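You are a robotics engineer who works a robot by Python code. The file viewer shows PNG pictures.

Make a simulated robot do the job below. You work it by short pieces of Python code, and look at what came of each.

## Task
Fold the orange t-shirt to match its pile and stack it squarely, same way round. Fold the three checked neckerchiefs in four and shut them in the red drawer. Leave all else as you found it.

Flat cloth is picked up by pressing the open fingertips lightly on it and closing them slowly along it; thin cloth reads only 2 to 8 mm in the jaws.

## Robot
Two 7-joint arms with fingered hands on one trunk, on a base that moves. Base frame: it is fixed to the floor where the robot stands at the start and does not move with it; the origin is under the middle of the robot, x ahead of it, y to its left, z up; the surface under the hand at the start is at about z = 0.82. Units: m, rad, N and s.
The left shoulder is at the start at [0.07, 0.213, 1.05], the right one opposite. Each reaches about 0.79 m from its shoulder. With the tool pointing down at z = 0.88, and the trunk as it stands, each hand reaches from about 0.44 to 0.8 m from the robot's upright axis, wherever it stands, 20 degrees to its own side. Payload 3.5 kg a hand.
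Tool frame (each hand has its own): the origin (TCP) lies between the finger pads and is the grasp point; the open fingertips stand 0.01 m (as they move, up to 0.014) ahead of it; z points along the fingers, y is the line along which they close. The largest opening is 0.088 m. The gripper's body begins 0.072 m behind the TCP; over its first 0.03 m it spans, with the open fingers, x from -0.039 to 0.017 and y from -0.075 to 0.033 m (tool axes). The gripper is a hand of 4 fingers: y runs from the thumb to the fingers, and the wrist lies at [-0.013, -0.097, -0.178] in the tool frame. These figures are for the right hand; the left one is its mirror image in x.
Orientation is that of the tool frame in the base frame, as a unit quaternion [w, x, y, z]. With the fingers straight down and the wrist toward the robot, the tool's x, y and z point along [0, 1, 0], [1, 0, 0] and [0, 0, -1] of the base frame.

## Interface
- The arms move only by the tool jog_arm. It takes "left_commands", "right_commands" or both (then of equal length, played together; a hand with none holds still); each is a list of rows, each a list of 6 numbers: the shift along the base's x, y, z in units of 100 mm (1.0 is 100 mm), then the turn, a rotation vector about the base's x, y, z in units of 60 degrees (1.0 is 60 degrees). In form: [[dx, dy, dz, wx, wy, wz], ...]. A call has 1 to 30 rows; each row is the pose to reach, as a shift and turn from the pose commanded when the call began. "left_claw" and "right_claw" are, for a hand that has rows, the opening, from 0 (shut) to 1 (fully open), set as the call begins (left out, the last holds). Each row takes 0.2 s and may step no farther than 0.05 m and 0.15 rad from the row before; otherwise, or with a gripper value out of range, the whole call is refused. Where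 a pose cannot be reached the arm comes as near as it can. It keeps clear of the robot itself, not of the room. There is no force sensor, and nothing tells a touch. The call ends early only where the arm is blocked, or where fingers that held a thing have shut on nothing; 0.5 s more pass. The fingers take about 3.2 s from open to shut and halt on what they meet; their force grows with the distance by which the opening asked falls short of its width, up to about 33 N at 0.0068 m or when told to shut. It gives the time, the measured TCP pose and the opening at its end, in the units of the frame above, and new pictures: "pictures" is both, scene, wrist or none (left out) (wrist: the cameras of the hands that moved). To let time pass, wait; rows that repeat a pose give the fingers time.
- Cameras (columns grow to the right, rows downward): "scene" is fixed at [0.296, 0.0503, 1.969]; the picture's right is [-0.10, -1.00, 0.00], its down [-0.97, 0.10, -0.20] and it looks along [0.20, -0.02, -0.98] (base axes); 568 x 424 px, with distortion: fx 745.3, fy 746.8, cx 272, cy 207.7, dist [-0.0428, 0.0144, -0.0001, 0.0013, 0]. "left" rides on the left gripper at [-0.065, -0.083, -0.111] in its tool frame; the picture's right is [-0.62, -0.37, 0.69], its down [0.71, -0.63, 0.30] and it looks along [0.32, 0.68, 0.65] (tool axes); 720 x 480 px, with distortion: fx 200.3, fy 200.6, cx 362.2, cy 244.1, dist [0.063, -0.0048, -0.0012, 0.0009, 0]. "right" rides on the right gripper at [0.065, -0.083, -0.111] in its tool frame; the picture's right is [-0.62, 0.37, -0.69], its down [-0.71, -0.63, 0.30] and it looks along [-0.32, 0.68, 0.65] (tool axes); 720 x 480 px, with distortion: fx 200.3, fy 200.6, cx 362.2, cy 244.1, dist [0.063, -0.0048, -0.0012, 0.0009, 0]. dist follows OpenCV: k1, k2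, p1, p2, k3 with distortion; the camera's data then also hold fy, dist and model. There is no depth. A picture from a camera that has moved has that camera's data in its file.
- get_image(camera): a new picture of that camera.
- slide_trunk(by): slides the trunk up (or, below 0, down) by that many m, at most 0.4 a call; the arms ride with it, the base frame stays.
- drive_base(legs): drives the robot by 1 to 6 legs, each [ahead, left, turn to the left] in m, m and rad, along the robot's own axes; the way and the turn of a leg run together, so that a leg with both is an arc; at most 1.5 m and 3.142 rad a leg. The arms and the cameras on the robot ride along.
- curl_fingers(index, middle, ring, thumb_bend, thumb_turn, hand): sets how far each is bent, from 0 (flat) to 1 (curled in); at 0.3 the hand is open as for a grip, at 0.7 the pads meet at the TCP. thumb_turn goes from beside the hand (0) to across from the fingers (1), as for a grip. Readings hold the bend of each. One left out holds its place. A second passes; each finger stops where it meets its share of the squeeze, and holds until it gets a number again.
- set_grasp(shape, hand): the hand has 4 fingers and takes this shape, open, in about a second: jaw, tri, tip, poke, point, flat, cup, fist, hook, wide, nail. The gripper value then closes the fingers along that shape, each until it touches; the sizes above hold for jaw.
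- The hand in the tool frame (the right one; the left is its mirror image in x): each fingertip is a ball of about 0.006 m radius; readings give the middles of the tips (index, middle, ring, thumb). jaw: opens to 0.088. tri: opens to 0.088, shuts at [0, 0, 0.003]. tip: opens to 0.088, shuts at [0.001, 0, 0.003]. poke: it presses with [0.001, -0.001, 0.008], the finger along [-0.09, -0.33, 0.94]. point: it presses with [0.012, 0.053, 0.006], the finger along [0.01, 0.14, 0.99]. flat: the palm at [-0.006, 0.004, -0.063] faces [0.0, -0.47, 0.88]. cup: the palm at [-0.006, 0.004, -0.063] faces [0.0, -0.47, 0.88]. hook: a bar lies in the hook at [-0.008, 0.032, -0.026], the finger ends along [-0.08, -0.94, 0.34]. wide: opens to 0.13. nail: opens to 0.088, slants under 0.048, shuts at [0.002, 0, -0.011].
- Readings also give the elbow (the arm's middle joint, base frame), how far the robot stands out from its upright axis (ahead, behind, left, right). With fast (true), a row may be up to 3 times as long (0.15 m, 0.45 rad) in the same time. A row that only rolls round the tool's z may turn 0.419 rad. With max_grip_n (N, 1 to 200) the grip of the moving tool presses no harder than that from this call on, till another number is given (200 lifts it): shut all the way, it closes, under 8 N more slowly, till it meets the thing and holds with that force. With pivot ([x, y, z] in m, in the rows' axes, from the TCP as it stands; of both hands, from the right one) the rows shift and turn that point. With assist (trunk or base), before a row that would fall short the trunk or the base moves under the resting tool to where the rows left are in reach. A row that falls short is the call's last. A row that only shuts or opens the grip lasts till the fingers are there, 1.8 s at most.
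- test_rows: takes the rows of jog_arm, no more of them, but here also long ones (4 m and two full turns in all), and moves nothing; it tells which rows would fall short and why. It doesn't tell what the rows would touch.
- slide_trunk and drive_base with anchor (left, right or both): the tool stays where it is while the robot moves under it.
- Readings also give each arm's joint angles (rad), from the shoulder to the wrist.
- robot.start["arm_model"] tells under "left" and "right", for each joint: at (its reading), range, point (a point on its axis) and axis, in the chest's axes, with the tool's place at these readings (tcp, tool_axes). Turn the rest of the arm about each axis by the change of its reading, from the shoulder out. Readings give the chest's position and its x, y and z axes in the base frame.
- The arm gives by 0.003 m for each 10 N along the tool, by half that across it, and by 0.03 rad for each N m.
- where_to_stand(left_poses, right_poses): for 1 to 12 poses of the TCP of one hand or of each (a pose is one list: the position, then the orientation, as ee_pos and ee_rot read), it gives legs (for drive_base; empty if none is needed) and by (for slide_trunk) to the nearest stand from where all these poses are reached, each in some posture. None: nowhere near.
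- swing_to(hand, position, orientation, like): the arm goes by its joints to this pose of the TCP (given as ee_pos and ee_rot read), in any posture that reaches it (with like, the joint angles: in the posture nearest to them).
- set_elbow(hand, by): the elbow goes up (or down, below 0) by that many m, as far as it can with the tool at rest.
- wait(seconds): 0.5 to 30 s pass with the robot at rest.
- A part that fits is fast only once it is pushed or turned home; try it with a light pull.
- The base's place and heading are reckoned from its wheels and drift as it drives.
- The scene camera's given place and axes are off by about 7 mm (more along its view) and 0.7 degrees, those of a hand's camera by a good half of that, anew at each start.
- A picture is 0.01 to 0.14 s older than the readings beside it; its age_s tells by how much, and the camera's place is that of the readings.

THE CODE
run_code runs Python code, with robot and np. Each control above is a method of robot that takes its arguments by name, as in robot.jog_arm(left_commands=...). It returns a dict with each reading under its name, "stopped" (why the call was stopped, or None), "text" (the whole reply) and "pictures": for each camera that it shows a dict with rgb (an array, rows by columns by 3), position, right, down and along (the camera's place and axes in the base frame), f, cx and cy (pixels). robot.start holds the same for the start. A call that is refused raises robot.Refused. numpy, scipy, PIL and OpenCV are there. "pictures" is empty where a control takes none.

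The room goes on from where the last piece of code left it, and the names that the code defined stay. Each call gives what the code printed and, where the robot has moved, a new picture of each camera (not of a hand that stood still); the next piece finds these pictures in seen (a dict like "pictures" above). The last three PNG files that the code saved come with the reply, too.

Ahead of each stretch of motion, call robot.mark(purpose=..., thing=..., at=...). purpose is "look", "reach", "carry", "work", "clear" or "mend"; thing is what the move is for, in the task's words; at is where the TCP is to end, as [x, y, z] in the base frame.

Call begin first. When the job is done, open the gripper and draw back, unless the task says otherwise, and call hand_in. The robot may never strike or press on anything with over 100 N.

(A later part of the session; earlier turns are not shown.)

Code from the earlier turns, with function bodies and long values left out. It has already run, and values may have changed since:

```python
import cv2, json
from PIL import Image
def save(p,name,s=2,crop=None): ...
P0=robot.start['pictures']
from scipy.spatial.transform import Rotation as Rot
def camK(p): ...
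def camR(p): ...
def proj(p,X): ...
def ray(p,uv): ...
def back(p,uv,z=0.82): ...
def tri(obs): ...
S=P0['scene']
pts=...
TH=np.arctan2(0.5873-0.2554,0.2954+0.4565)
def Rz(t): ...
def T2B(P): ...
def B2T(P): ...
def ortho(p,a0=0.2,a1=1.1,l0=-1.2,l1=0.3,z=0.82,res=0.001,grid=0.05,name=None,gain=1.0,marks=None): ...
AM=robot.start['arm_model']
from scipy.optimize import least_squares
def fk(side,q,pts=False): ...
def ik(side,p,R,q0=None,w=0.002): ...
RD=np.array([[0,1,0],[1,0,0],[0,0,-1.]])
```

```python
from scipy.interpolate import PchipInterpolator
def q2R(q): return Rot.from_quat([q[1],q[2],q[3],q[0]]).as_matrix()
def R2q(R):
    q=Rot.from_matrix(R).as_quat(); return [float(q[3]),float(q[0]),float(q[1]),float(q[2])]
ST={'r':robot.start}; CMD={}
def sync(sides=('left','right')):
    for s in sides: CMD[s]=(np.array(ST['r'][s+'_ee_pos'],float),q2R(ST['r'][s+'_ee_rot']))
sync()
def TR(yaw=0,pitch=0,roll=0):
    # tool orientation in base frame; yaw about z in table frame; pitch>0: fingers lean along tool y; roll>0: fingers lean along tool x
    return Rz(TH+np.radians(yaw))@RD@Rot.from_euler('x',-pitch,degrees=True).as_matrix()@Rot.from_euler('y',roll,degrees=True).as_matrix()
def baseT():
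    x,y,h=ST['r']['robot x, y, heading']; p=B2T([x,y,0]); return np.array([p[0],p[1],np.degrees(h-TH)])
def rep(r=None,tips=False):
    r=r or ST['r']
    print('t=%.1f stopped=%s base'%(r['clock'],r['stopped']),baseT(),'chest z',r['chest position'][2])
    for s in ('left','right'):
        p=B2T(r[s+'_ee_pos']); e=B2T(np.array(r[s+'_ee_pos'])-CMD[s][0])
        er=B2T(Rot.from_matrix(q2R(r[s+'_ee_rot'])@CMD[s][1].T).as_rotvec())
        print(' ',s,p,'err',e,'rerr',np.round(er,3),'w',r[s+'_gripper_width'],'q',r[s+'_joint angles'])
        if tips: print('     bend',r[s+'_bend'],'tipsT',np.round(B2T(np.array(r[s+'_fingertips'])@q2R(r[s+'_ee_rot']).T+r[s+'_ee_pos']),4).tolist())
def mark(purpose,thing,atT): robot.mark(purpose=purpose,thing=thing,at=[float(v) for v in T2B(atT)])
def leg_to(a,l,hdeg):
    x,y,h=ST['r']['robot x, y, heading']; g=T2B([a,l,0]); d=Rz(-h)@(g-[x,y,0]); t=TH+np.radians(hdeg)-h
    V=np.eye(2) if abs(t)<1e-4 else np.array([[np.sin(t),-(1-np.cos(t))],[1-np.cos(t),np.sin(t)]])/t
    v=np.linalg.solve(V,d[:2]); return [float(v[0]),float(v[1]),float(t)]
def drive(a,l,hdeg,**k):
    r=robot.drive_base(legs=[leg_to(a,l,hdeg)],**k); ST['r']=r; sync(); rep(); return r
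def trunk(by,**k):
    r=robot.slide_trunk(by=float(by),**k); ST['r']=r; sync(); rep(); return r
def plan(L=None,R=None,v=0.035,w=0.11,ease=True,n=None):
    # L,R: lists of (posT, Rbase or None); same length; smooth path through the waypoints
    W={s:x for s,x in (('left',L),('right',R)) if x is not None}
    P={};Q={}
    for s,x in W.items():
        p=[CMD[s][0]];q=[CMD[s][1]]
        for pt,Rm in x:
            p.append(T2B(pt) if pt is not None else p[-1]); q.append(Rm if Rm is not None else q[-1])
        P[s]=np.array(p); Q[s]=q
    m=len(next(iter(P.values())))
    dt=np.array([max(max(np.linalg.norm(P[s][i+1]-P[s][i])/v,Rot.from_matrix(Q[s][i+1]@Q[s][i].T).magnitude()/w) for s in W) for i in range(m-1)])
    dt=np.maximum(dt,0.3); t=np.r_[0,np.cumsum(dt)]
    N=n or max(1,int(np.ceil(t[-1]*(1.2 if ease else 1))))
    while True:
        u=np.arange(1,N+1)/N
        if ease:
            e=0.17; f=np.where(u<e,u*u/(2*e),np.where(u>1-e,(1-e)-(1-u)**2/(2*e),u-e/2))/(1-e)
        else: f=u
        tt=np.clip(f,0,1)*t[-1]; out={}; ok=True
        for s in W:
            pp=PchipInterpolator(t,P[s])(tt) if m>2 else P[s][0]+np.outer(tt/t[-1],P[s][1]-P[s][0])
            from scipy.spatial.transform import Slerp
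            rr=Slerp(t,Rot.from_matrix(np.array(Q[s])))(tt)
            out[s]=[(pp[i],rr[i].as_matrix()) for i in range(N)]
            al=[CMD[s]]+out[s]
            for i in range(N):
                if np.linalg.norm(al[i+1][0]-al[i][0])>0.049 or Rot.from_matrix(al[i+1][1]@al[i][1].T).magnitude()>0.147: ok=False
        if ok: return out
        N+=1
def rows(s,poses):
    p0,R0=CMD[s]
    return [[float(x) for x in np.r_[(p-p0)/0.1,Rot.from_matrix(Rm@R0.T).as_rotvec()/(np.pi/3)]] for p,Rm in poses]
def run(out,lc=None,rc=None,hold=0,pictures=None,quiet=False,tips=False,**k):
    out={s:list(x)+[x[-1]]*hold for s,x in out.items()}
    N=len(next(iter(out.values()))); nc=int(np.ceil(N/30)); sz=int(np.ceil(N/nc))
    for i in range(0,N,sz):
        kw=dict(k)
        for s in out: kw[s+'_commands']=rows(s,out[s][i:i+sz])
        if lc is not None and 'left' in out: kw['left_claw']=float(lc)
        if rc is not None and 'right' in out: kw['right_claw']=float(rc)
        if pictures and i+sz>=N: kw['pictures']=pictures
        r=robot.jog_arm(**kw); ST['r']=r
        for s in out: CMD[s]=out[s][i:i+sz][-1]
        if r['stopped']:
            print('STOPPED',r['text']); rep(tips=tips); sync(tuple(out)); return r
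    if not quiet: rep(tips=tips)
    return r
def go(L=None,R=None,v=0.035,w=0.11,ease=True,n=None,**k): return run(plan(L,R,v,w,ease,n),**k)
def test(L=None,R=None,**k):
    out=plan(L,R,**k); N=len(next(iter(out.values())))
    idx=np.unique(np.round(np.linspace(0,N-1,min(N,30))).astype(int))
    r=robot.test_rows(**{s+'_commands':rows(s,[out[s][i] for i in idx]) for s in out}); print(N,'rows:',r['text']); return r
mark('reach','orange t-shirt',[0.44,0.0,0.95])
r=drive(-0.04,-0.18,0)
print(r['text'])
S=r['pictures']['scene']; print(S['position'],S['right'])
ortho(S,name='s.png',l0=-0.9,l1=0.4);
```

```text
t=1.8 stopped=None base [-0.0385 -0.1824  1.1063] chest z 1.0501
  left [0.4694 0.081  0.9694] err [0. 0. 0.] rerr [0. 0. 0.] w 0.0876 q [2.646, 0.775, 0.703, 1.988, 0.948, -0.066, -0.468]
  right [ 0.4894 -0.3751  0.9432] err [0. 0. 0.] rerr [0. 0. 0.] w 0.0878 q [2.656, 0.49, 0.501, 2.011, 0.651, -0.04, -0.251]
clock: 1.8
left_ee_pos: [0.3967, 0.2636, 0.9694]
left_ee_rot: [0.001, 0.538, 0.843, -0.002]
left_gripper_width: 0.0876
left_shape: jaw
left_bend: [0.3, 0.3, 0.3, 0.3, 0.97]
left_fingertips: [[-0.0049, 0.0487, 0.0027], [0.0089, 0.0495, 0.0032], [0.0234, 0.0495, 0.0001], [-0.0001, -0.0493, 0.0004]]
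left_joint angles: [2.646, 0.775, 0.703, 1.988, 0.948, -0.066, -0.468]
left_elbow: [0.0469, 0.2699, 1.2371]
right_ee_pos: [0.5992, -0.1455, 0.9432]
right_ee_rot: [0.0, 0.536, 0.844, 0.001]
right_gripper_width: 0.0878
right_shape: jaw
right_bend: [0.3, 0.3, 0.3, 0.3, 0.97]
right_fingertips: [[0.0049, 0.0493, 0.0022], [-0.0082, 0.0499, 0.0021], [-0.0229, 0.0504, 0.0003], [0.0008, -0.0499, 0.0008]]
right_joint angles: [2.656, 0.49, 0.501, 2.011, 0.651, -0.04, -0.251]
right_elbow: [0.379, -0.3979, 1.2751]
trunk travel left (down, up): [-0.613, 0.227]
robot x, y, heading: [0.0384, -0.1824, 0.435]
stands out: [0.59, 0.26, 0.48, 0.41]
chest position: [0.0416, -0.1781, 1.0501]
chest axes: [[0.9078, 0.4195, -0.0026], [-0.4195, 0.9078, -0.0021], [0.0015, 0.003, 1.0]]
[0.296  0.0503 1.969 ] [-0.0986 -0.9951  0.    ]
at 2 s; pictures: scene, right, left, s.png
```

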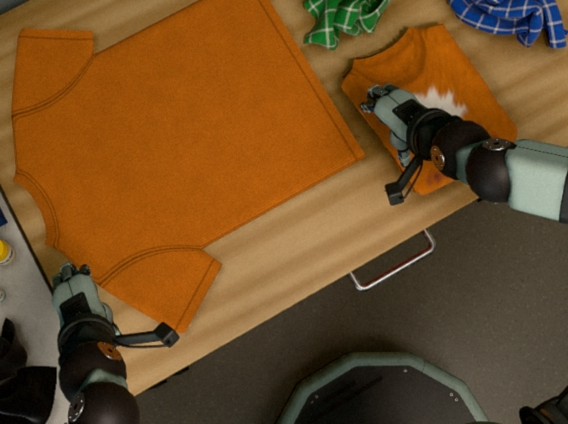

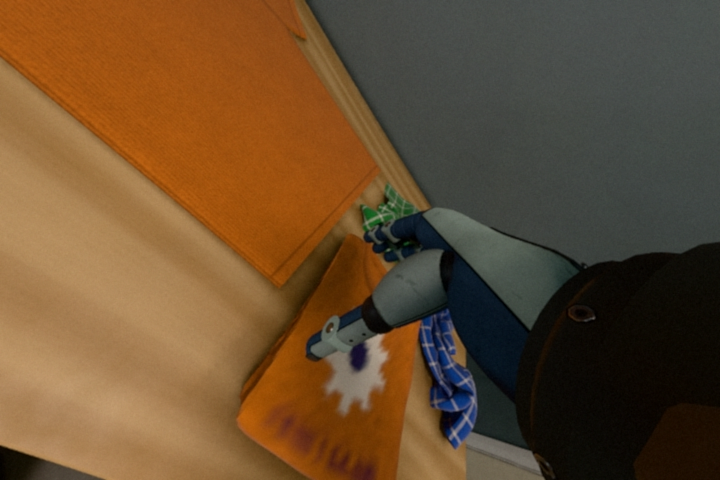

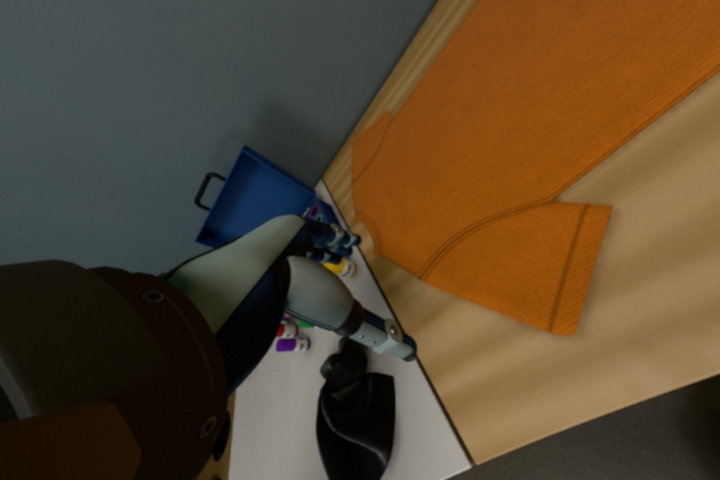

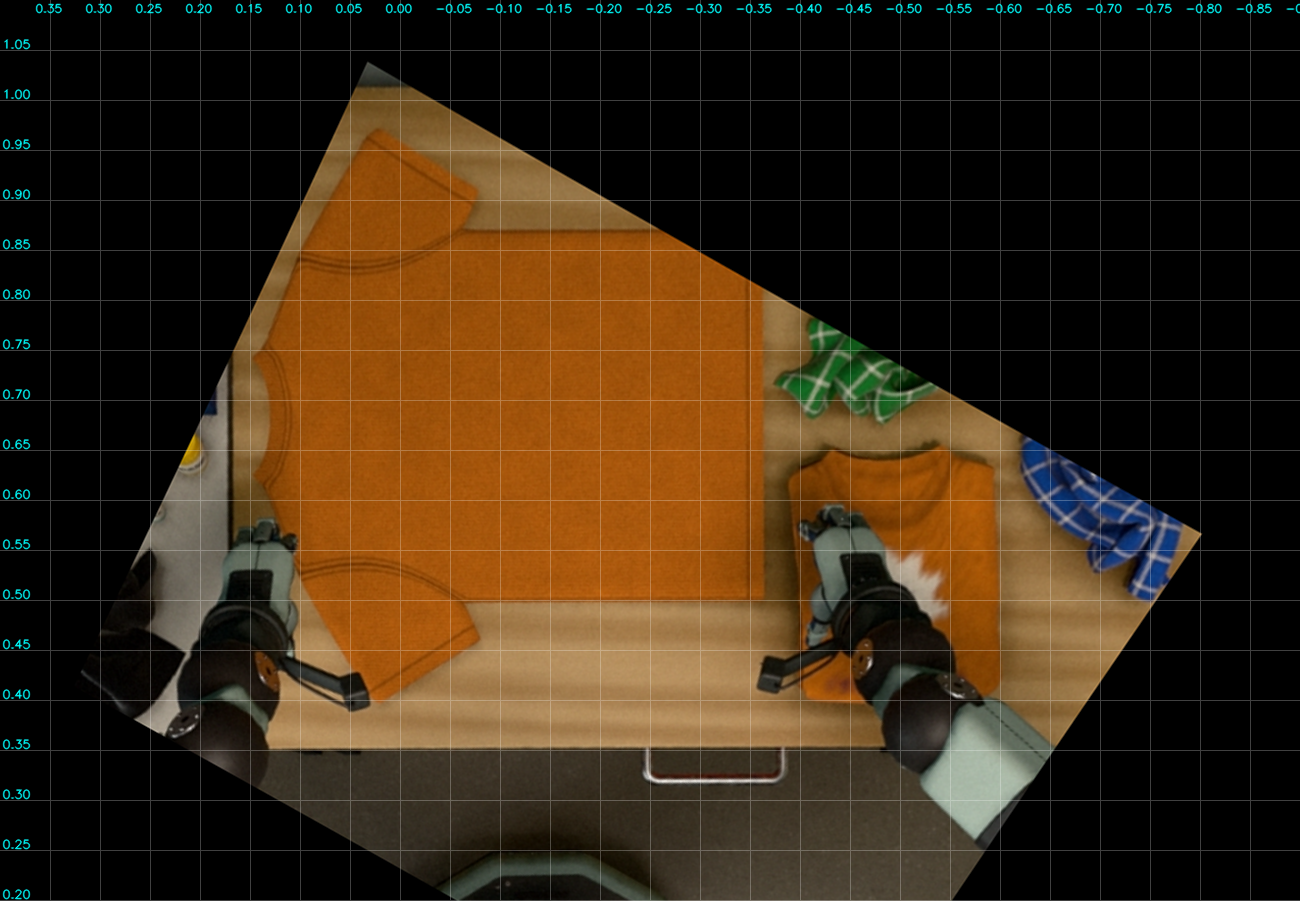

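```python
P1=dict(seen)
a=ortho(P1['right'],a0=0.3,a1=1.05,l0=-0.9,l1=0.0,name='r.png',res=0.0008)
b=ortho(P1['left'],a0=0.3,a1=1.05,l0=-0.4,l1=0.5,name='l.png',res=0.0008,gain=1.3)
save(P1['right'],'s.png',4,(220,170,500,480))
```

```text
at 2 s; pictures: r.png, l.png, s.png
```

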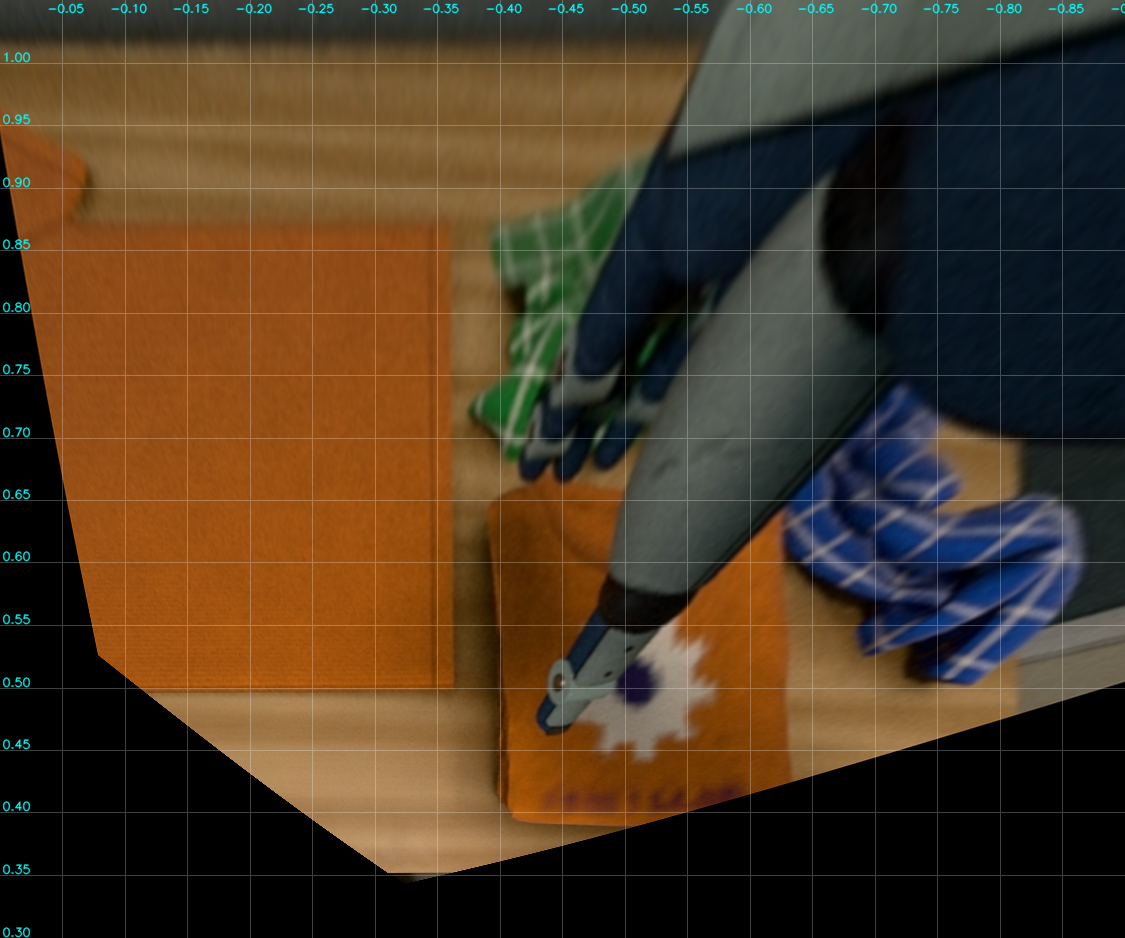

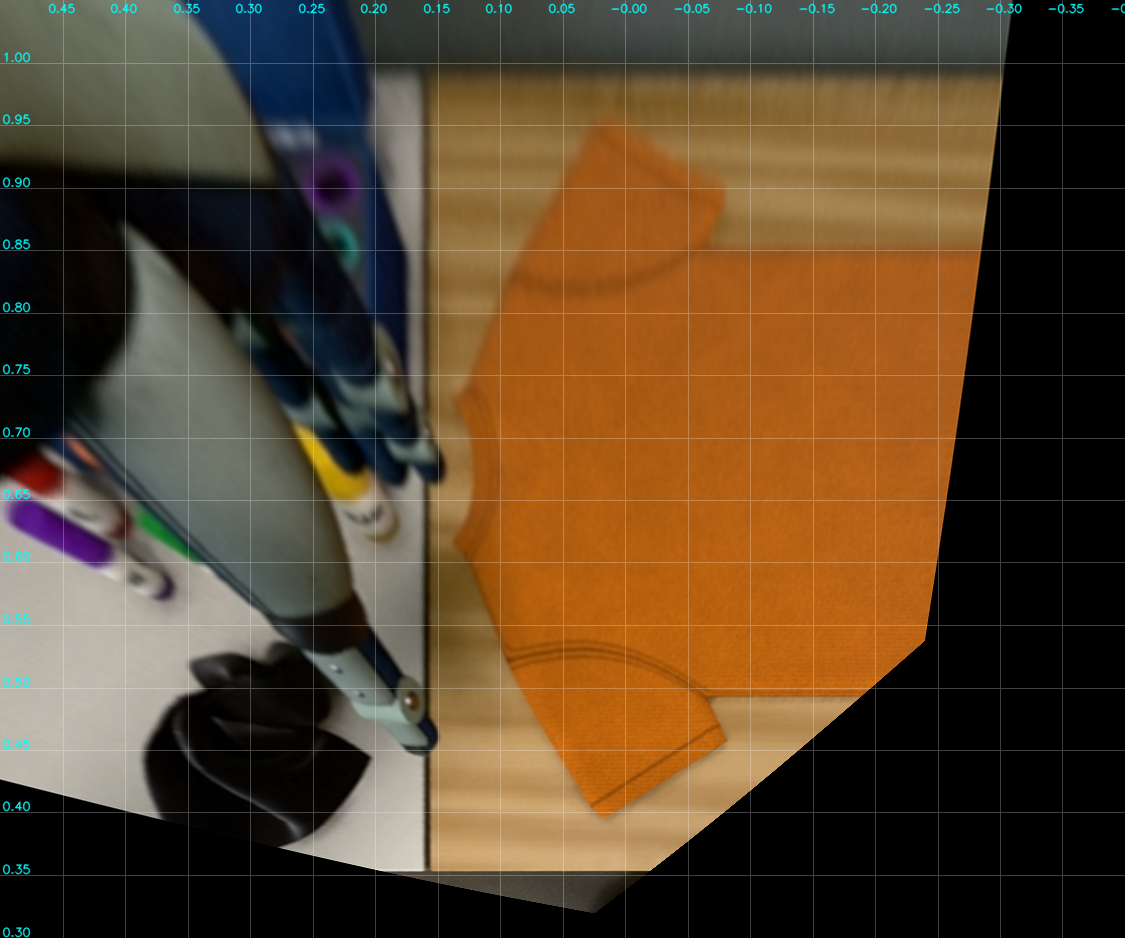

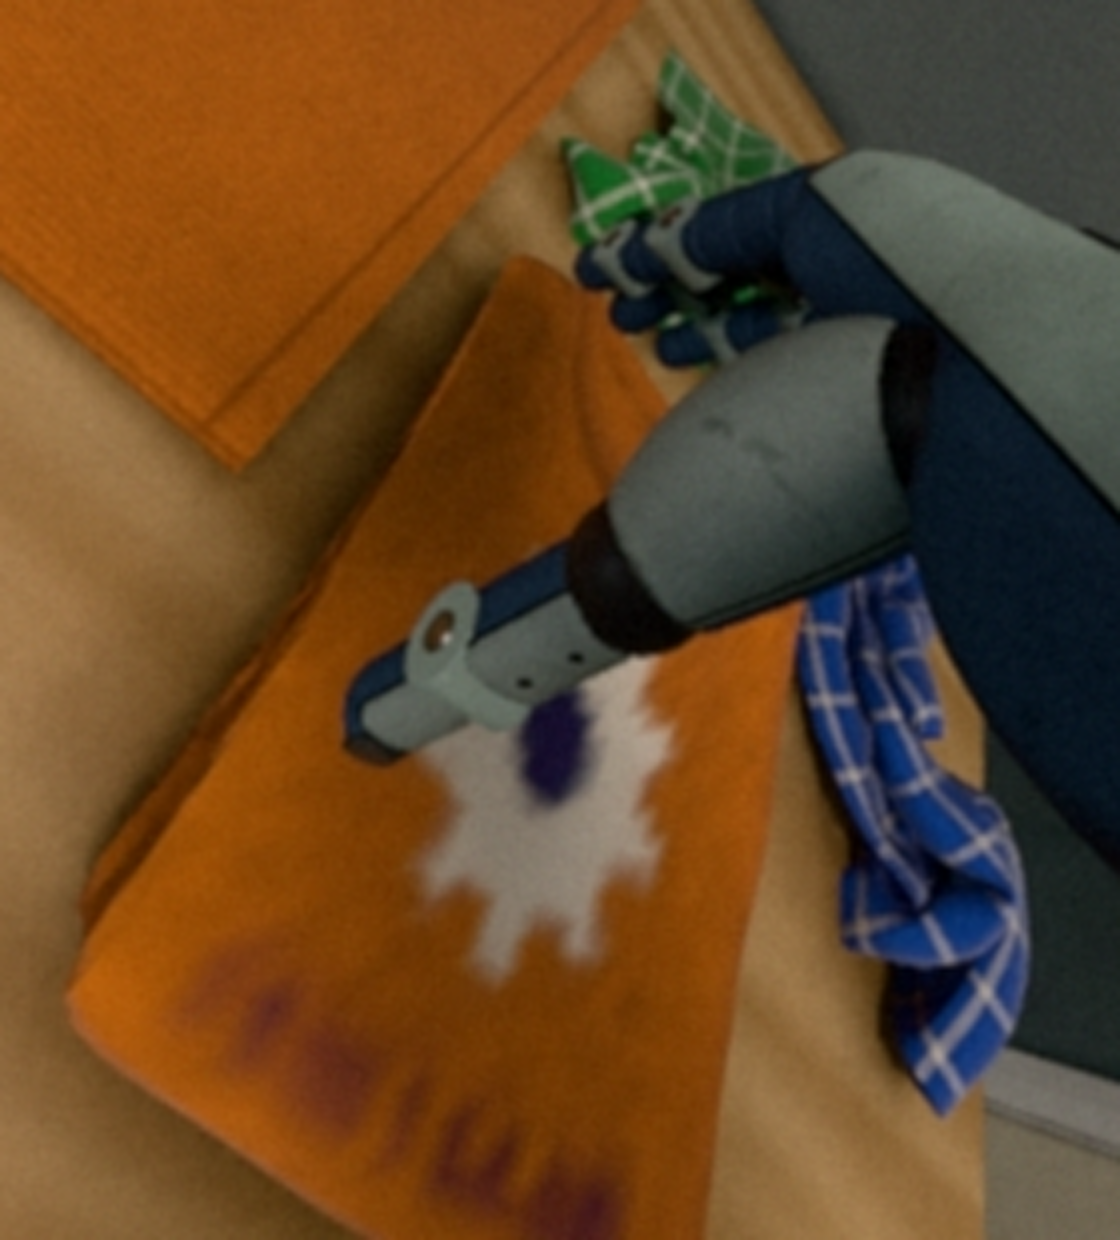

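```python
mark('reach','orange t-shirt',[0.435,-0.003,0.86])
trunk(0.17,anchor='both')
L=[([0.435,-0.005,0.86],TR())];Rr=[([0.528,-0.336,0.86],TR())]
test(L+[([0.435,-0.005,0.83],None),([0.28,-0.005,0.85],None),([0.45,-0.005,0.97],None),([0.6,-0.005,0.84],None)],Rr+[([0.528,-0.336,0.83],None),([0.37,-0.336,0.85],None),([0.45,-0.336,0.9],None),([0.52,-0.336,0.84],None)])
go([([0.44,0.01,0.90],TR())]+L,[([0.52,-0.342,0.90],TR())]+Rr,lc=0.5,rc=0.5,tips=True,hold=2)
print(ST['r']['left_fingertips'],ST['r']['right_fingertips'])
```

```text
t=4.8 stopped=None base [-0.0385 -0.1826  1.1063] chest z 1.2186
  left [0.4696 0.0789 0.9694] err [0. 0. 0.] rerr [0. 0. 0.] w 0.0876 q [2.241, 0.803, 0.588, 2.046, 0.654, 0.368, -0.517]
  right [ 0.4896 -0.3768  0.9415] err [0. 0. 0.] rerr [0. 0. 0.] w 0.0878 q [2.206, 0.461, 0.428, 1.995, 0.456, 0.398, -0.281]
27 rows: every row is in reach
left fingertips at the last pose, as now bent (base frame): [[0.597, 0.253, 0.839], [0.592, 0.266, 0.838], [0.586, 0.279, 0.841], [0.504, 0.217, 0.84]]
right fingertips at the last pose, as now bent (base frame): [[0.653, -0.073, 0.84], [0.66, -0.086, 0.839], [0.666, -0.099, 0.842], [0.565, -0.118, 0.841]]
t=7.2 stopped=None base [-0.0385 -0.1826  1.1063] chest z 1.22
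  left [ 0.4343 -0.0049  0.8616] err [-0.0007  0.0001  0.0016] rerr [0.002 0.001 0.005] w 0.0441 q [1.862, 0.513, 0.646, 2.037, 0.593, 0.712, -0.286]
     bend [0.5, 0.5, 0.5, 0.5, 1.0] tipsT [[0.4632, -0.0106, 0.858], [0.4626, 0.0043, 0.8586], [0.4633, 0.0179, 0.8618], [0.4052, -0.0056, 0.8601]]
  right [ 0.5273 -0.3363  0.8617] err [-0.0007 -0.0003  0.0017] rerr [0.002 0.001 0.005] w 0.0441 q [1.902, 0.274, 0.476, 1.689, 0.41, 0.415, -0.225]
     bend [0.5, 0.5, 0.5, 0.5, 1.0] tipsT [[0.5556, -0.3312, 0.8592], [0.5551, -0.3448, 0.8582], [0.5557, -0.3585, 0.8618], [0.499, -0.3365, 0.8592]]
[[-0.0058, 0.0289, 0.0036], [0.0091, 0.0283, 0.003], [0.0227, 0.0291, -0.0002], [-0.0006, -0.0291, 0.0015]] [[0.0049, 0.0283, 0.0025], [-0.0087, 0.0278, 0.0035], [-0.0224, 0.0283, -0.0002], [-0.0001, -0.0283, 0.0025]]
at 7 s; pictures: scene, right, left
```

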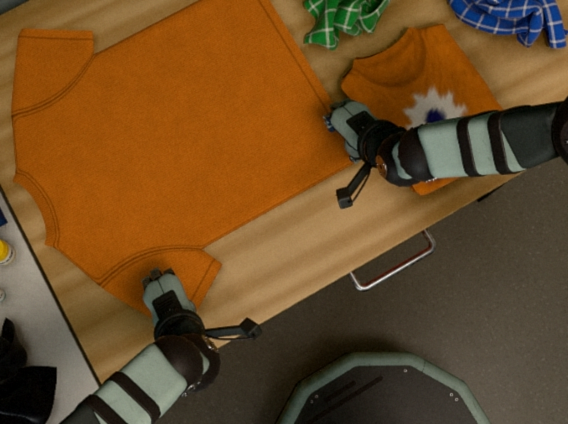

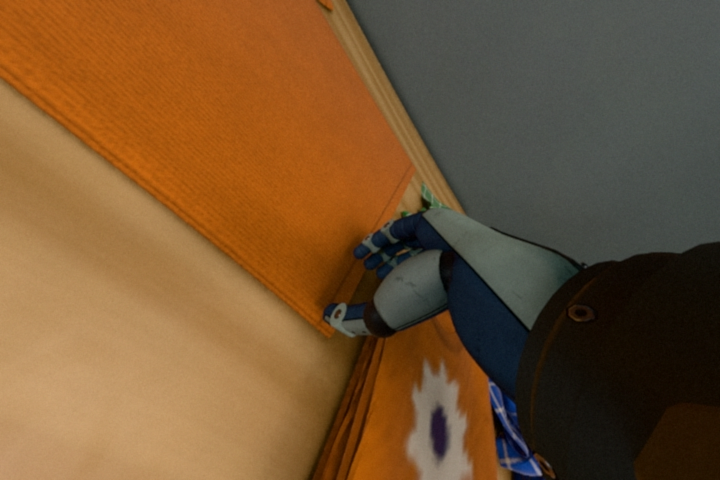

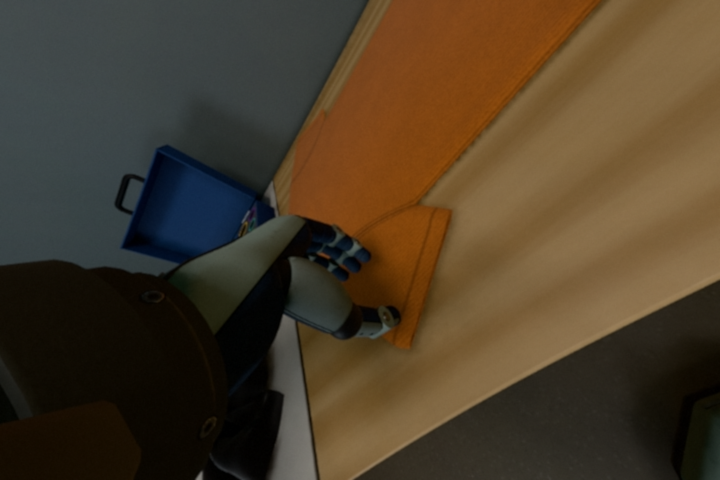

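```python
P2=dict(seen)
def zoom(p,c,h=25,s=8,gain=1.3):
    x,y=int(c[0]),int(c[1]); im=cv2.getRectSubPix(p['rgb'],(2*h+1,2*h+1),(x,y))
    im=cv2.resize(im,None,fx=s,fy=s,interpolation=cv2.INTER_CUBIC); im=np.clip(im*gain,0,255).astype(np.uint8)
    cv2.drawMarker(im,(int((c[0]-x+h+.5)*s),int((c[1]-y+h+.5)*s)),(0,255,255),cv2.MARKER_CROSS,14,1); return im
obsR=[(P0['right'],(283.3,216.3)),(P1['right'],(279.5,287.5)),(P2['right'],(329,337))]
obsL=[(P0['left'],(658.5,250.3)),(P1['left'],(612.5,206)),(P2['left'],(452,209.5))]
obsL2=[(P1['left'],(575.5,336)),(P2['left'],(410,349.5))]
for o in (obsR,obsL,obsL2):
    X,e=tri(o); print(B2T(X),e)
Image.fromarray(np.vstack([np.hstack([zoom(*o) for o in obsR]),np.hstack([zoom(*o) for o in obsL])])).save('s.png')
def tipsB(s,r=None):
    r=r or ST['r']; return np.array(r[s+'_fingertips'])@q2R(r[s+'_ee_rot']).T+r[s+'_ee_pos']
def closeup(pics=None,s=4,box={'right':(270,200,450,380),'left':(290,190,470,370)},name='c.png',gain=1.4,tips=False):
    pics=pics or seen; ims=[]
    for side in ('left','right'):
        if side not in pics: continue
        p=pics[side]; x0,y0,x1,y1=box[side]
        im=cv2.resize(p['rgb'][y0:y1,x0:x1],None,fx=s,fy=s,interpolation=cv2.INTER_CUBIC); im=np.clip(im*gain,0,255).astype(np.uint8)
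        if tips:
            for u,v in proj(p,tipsB(side)): cv2.drawMarker(im,(int((u-x0+.5)*s),int((v-y0+.5)*s)),(0,255,255),cv2.MARKER_CROSS,10,1)
        ims.append(im)
    Image.fromarray(np.hstack(ims)).save(name)
closeup(tips=True)
```

```text
[ 0.4999 -0.3648  0.8204] [0.0024 0.0023 0.0006]
[ 0.459  -0.0834  0.8174] [0.0028 0.0015 0.0015]
[0.3948 0.0165 0.818 ] [0.0004 0.0004]
at 7 s; pictures: s.png, c.png
```

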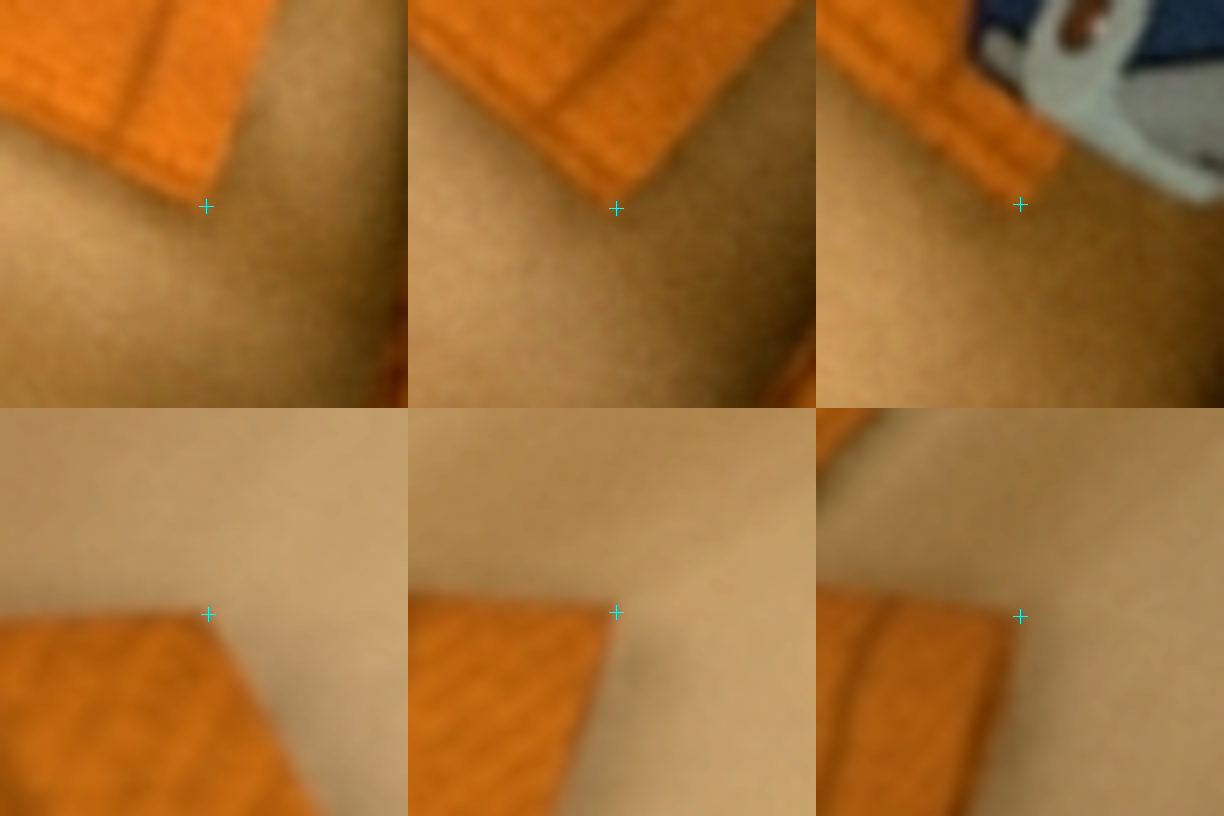

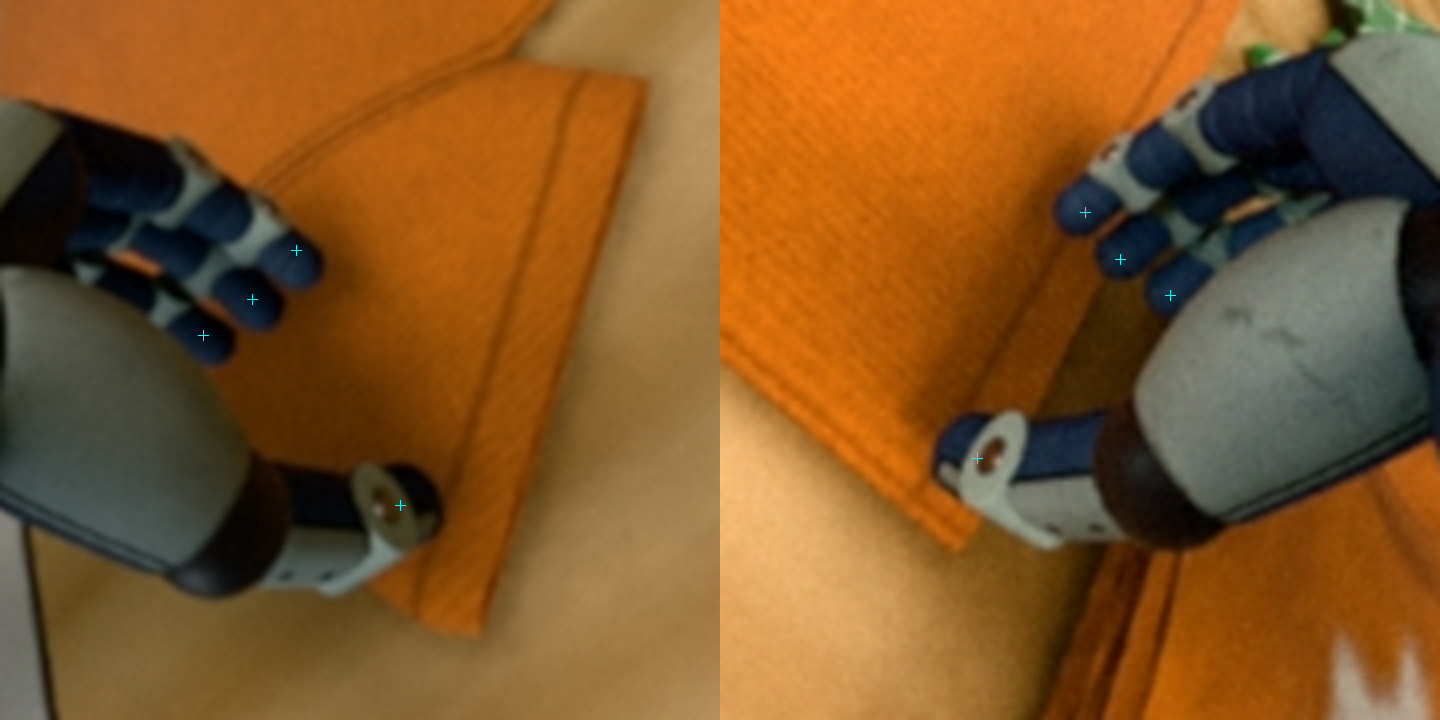

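```python
mark('reach','orange t-shirt',[0.44,0.002,0.825])
go([([0.440,0.002,0.836],None),([0.440,0.002,0.824],None)],[([0.533,-0.340,0.838],None),([0.533,-0.340,0.826],None)],v=0.01,tips=True)
```

```text
t=8.7 stopped=None base [-0.0385 -0.1826  1.1063] chest z 1.2206
  left [0.4398 0.0018 0.8314] err [-0.0002 -0.0002  0.0074] rerr [ 0.001 -0.004  0.   ] w 0.0441 q [1.777, 0.504, 0.599, 1.943, 0.454, 0.724, -0.394]
     bend [0.51, 0.51, 0.5, 0.5, 1.0] tipsT [[0.4665, -0.0036, 0.8284], [0.4681, 0.0109, 0.8285], [0.4689, 0.0245, 0.8317], [0.4107, 0.0012, 0.8298]]
  right [ 0.533  -0.3404  0.8344] err [ 0.     -0.0004  0.0084] rerr [ 0.004 -0.009  0.002] w 0.0437 q [1.808, 0.257, 0.454, 1.593, 0.353, 0.428, -0.255]
     bend [0.51, 0.51, 0.5, 0.5, 1.0] tipsT [[0.5597, -0.3353, 0.8311], [0.5598, -0.3498, 0.8313], [0.5614, -0.3628, 0.8348], [0.5047, -0.3406, 0.8316]]
at 9 s; pictures: scene, right, left
```

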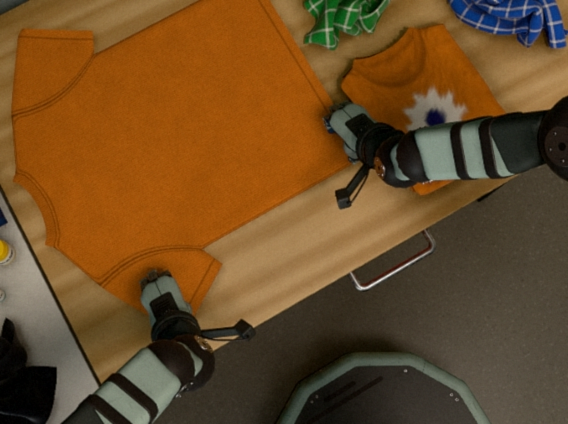

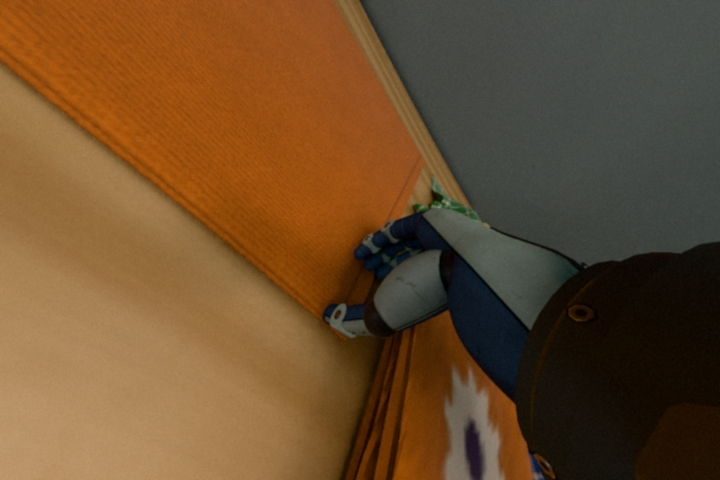

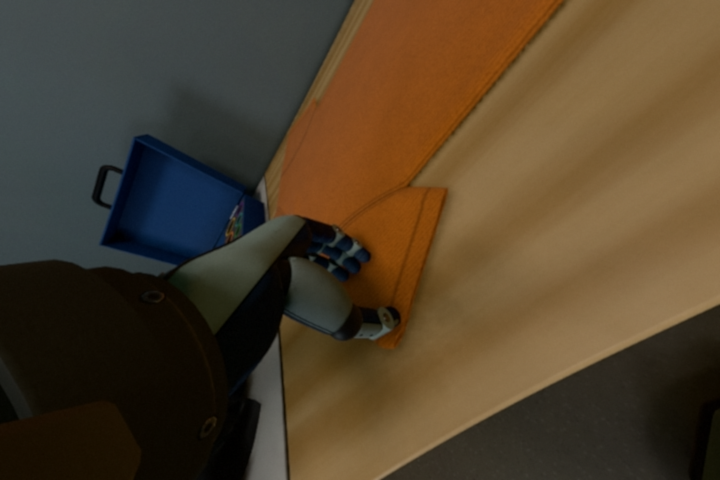

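```python
mark('reach','orange t-shirt',[0.44,0.002,0.829])
go([([0.440,0.002,0.829],None)],[([0.533,-0.340,0.832],None)],n=1,hold=9,lc=0,rc=0,tips=True,pictures='wrist')
closeup(ST['r']['pictures'])
```

```text
t=11.6 stopped=None base [-0.0386 -0.1826  1.1063] chest z 1.2202
  left [0.4395 0.0019 0.8331] err [-0.0005 -0.0001  0.0041] rerr [ 0.001 -0.002 -0.003] w 0.0 q [1.787, 0.508, 0.599, 1.955, 0.463, 0.723, -0.389]
     bend [0.7, 0.71, 0.72, 0.7, 1.0] tipsT [[0.442, -0.0026, 0.8299], [0.4422, 0.0093, 0.8302], [0.4378, 0.0254, 0.8321], [0.4306, 0.002, 0.8305]]
  right [ 0.5318 -0.3401  0.836 ] err [-0.0012 -0.0001  0.004 ] rerr [ 0.003 -0.001  0.003] w 0.0 q [1.824, 0.258, 0.456, 1.609, 0.361, 0.421, -0.25]
     bend [0.69, 0.7, 0.72, 0.7, 1.0] tipsT [[0.5349, -0.3349, 0.8314], [0.5357, -0.3485, 0.8318], [0.5302, -0.3636, 0.8361], [0.5225, -0.3402, 0.8334]]
at 12 s; pictures: scene, right, left, c.png
```

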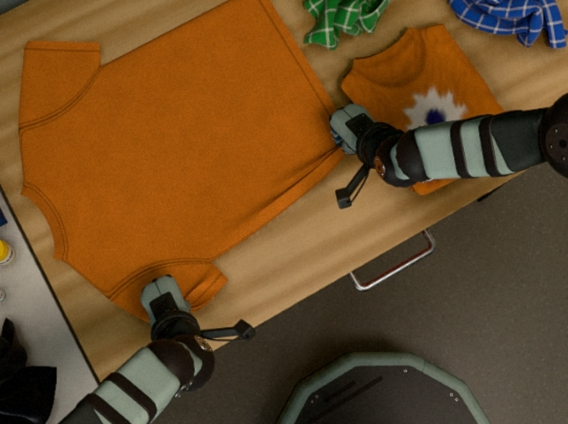

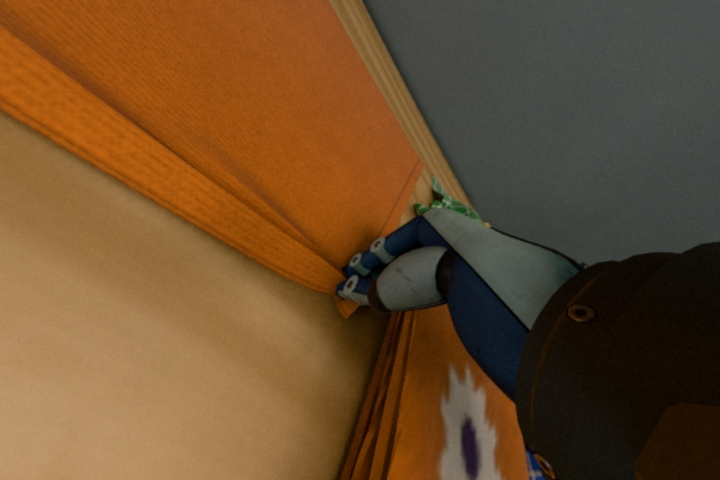

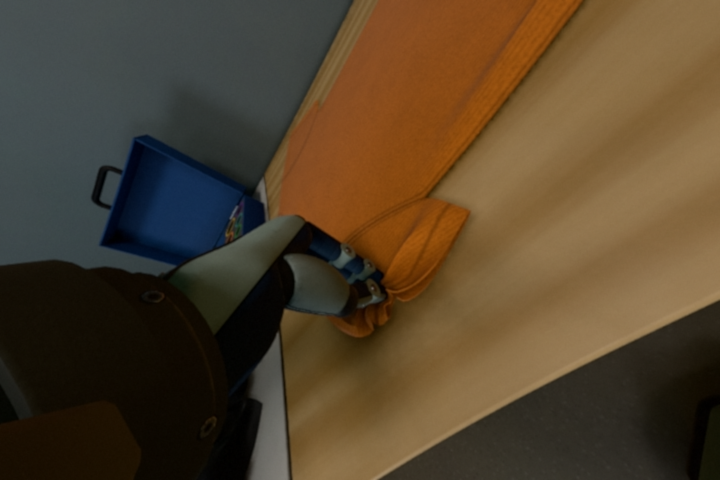

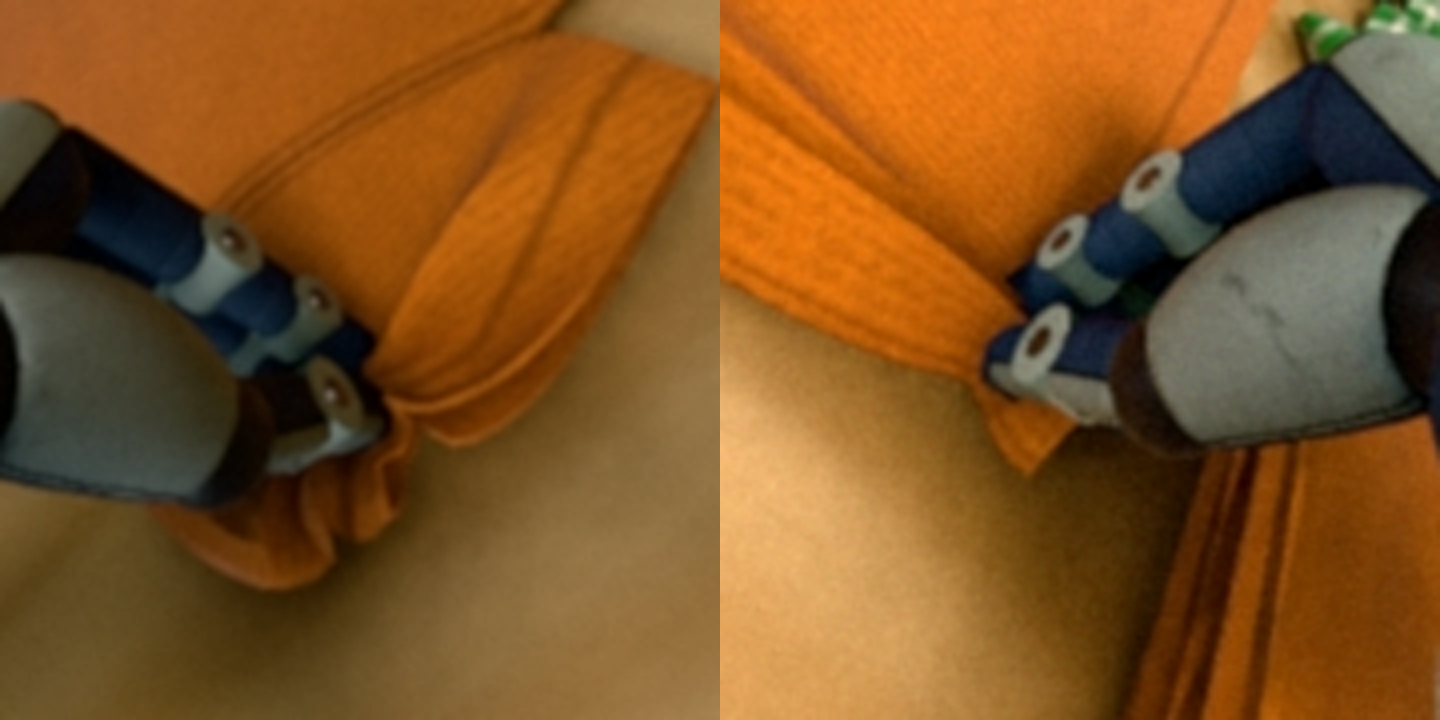

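```python
def sview(name='s.png',**k):
    kw=dict(a0=0.25,a1=1.02,l0=-0.8,l1=0.2,res=0.0008); kw.update(k)
    return ortho(seen['scene'] if 'p' not in kw else kw.pop('p'),name=name,**kw)
def snap(c='scene'):
    r=robot.get_image(camera=c); return r['pictures'][c]
mark('work','orange t-shirt',[0.30,0.002,0.85])
go([([0.425,0.002,0.848],None),([0.305,0.002,0.852],None)],[([0.515,-0.340,0.848],None),([0.385,-0.340,0.850],None)],v=0.02,tips=True,pictures='both')
pc=ST['r']['pictures'];closeup(pc);sview(p=pc['scene']);
```

```text
t=14.9 stopped=None base [-0.0385 -0.1826  1.1063] chest z 1.2204
  left [0.3041 0.002  0.8526] err [-0.0009 -0.      0.0006] rerr [ 0.     0.    -0.004] w 0.0 q [1.766, 0.463, 0.579, 2.429, 0.864, 1.136, 0.147]
     bend [0.7, 0.71, 0.72, 0.7, 1.0] tipsT [[0.3066, -0.0025, 0.8494], [0.3063, 0.0112, 0.8494], [0.3024, 0.0255, 0.8516], [0.2952, 0.0021, 0.85]]
  right [ 0.3839 -0.3407  0.8518] err [-0.0011 -0.0007  0.0018] rerr [0.    0.    0.005] w 0.0 q [1.916, 0.311, 0.456, 2.21, 0.562, 0.867, 0.024]
     bend [0.68, 0.7, 0.72, 0.71, 1.0] tipsT [[0.3882, -0.3354, 0.8481], [0.3878, -0.349, 0.8476], [0.3823, -0.3642, 0.852], [0.3744, -0.34, 0.849]]
at 16 s; pictures: scene, right, left, c.png, s.png
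```

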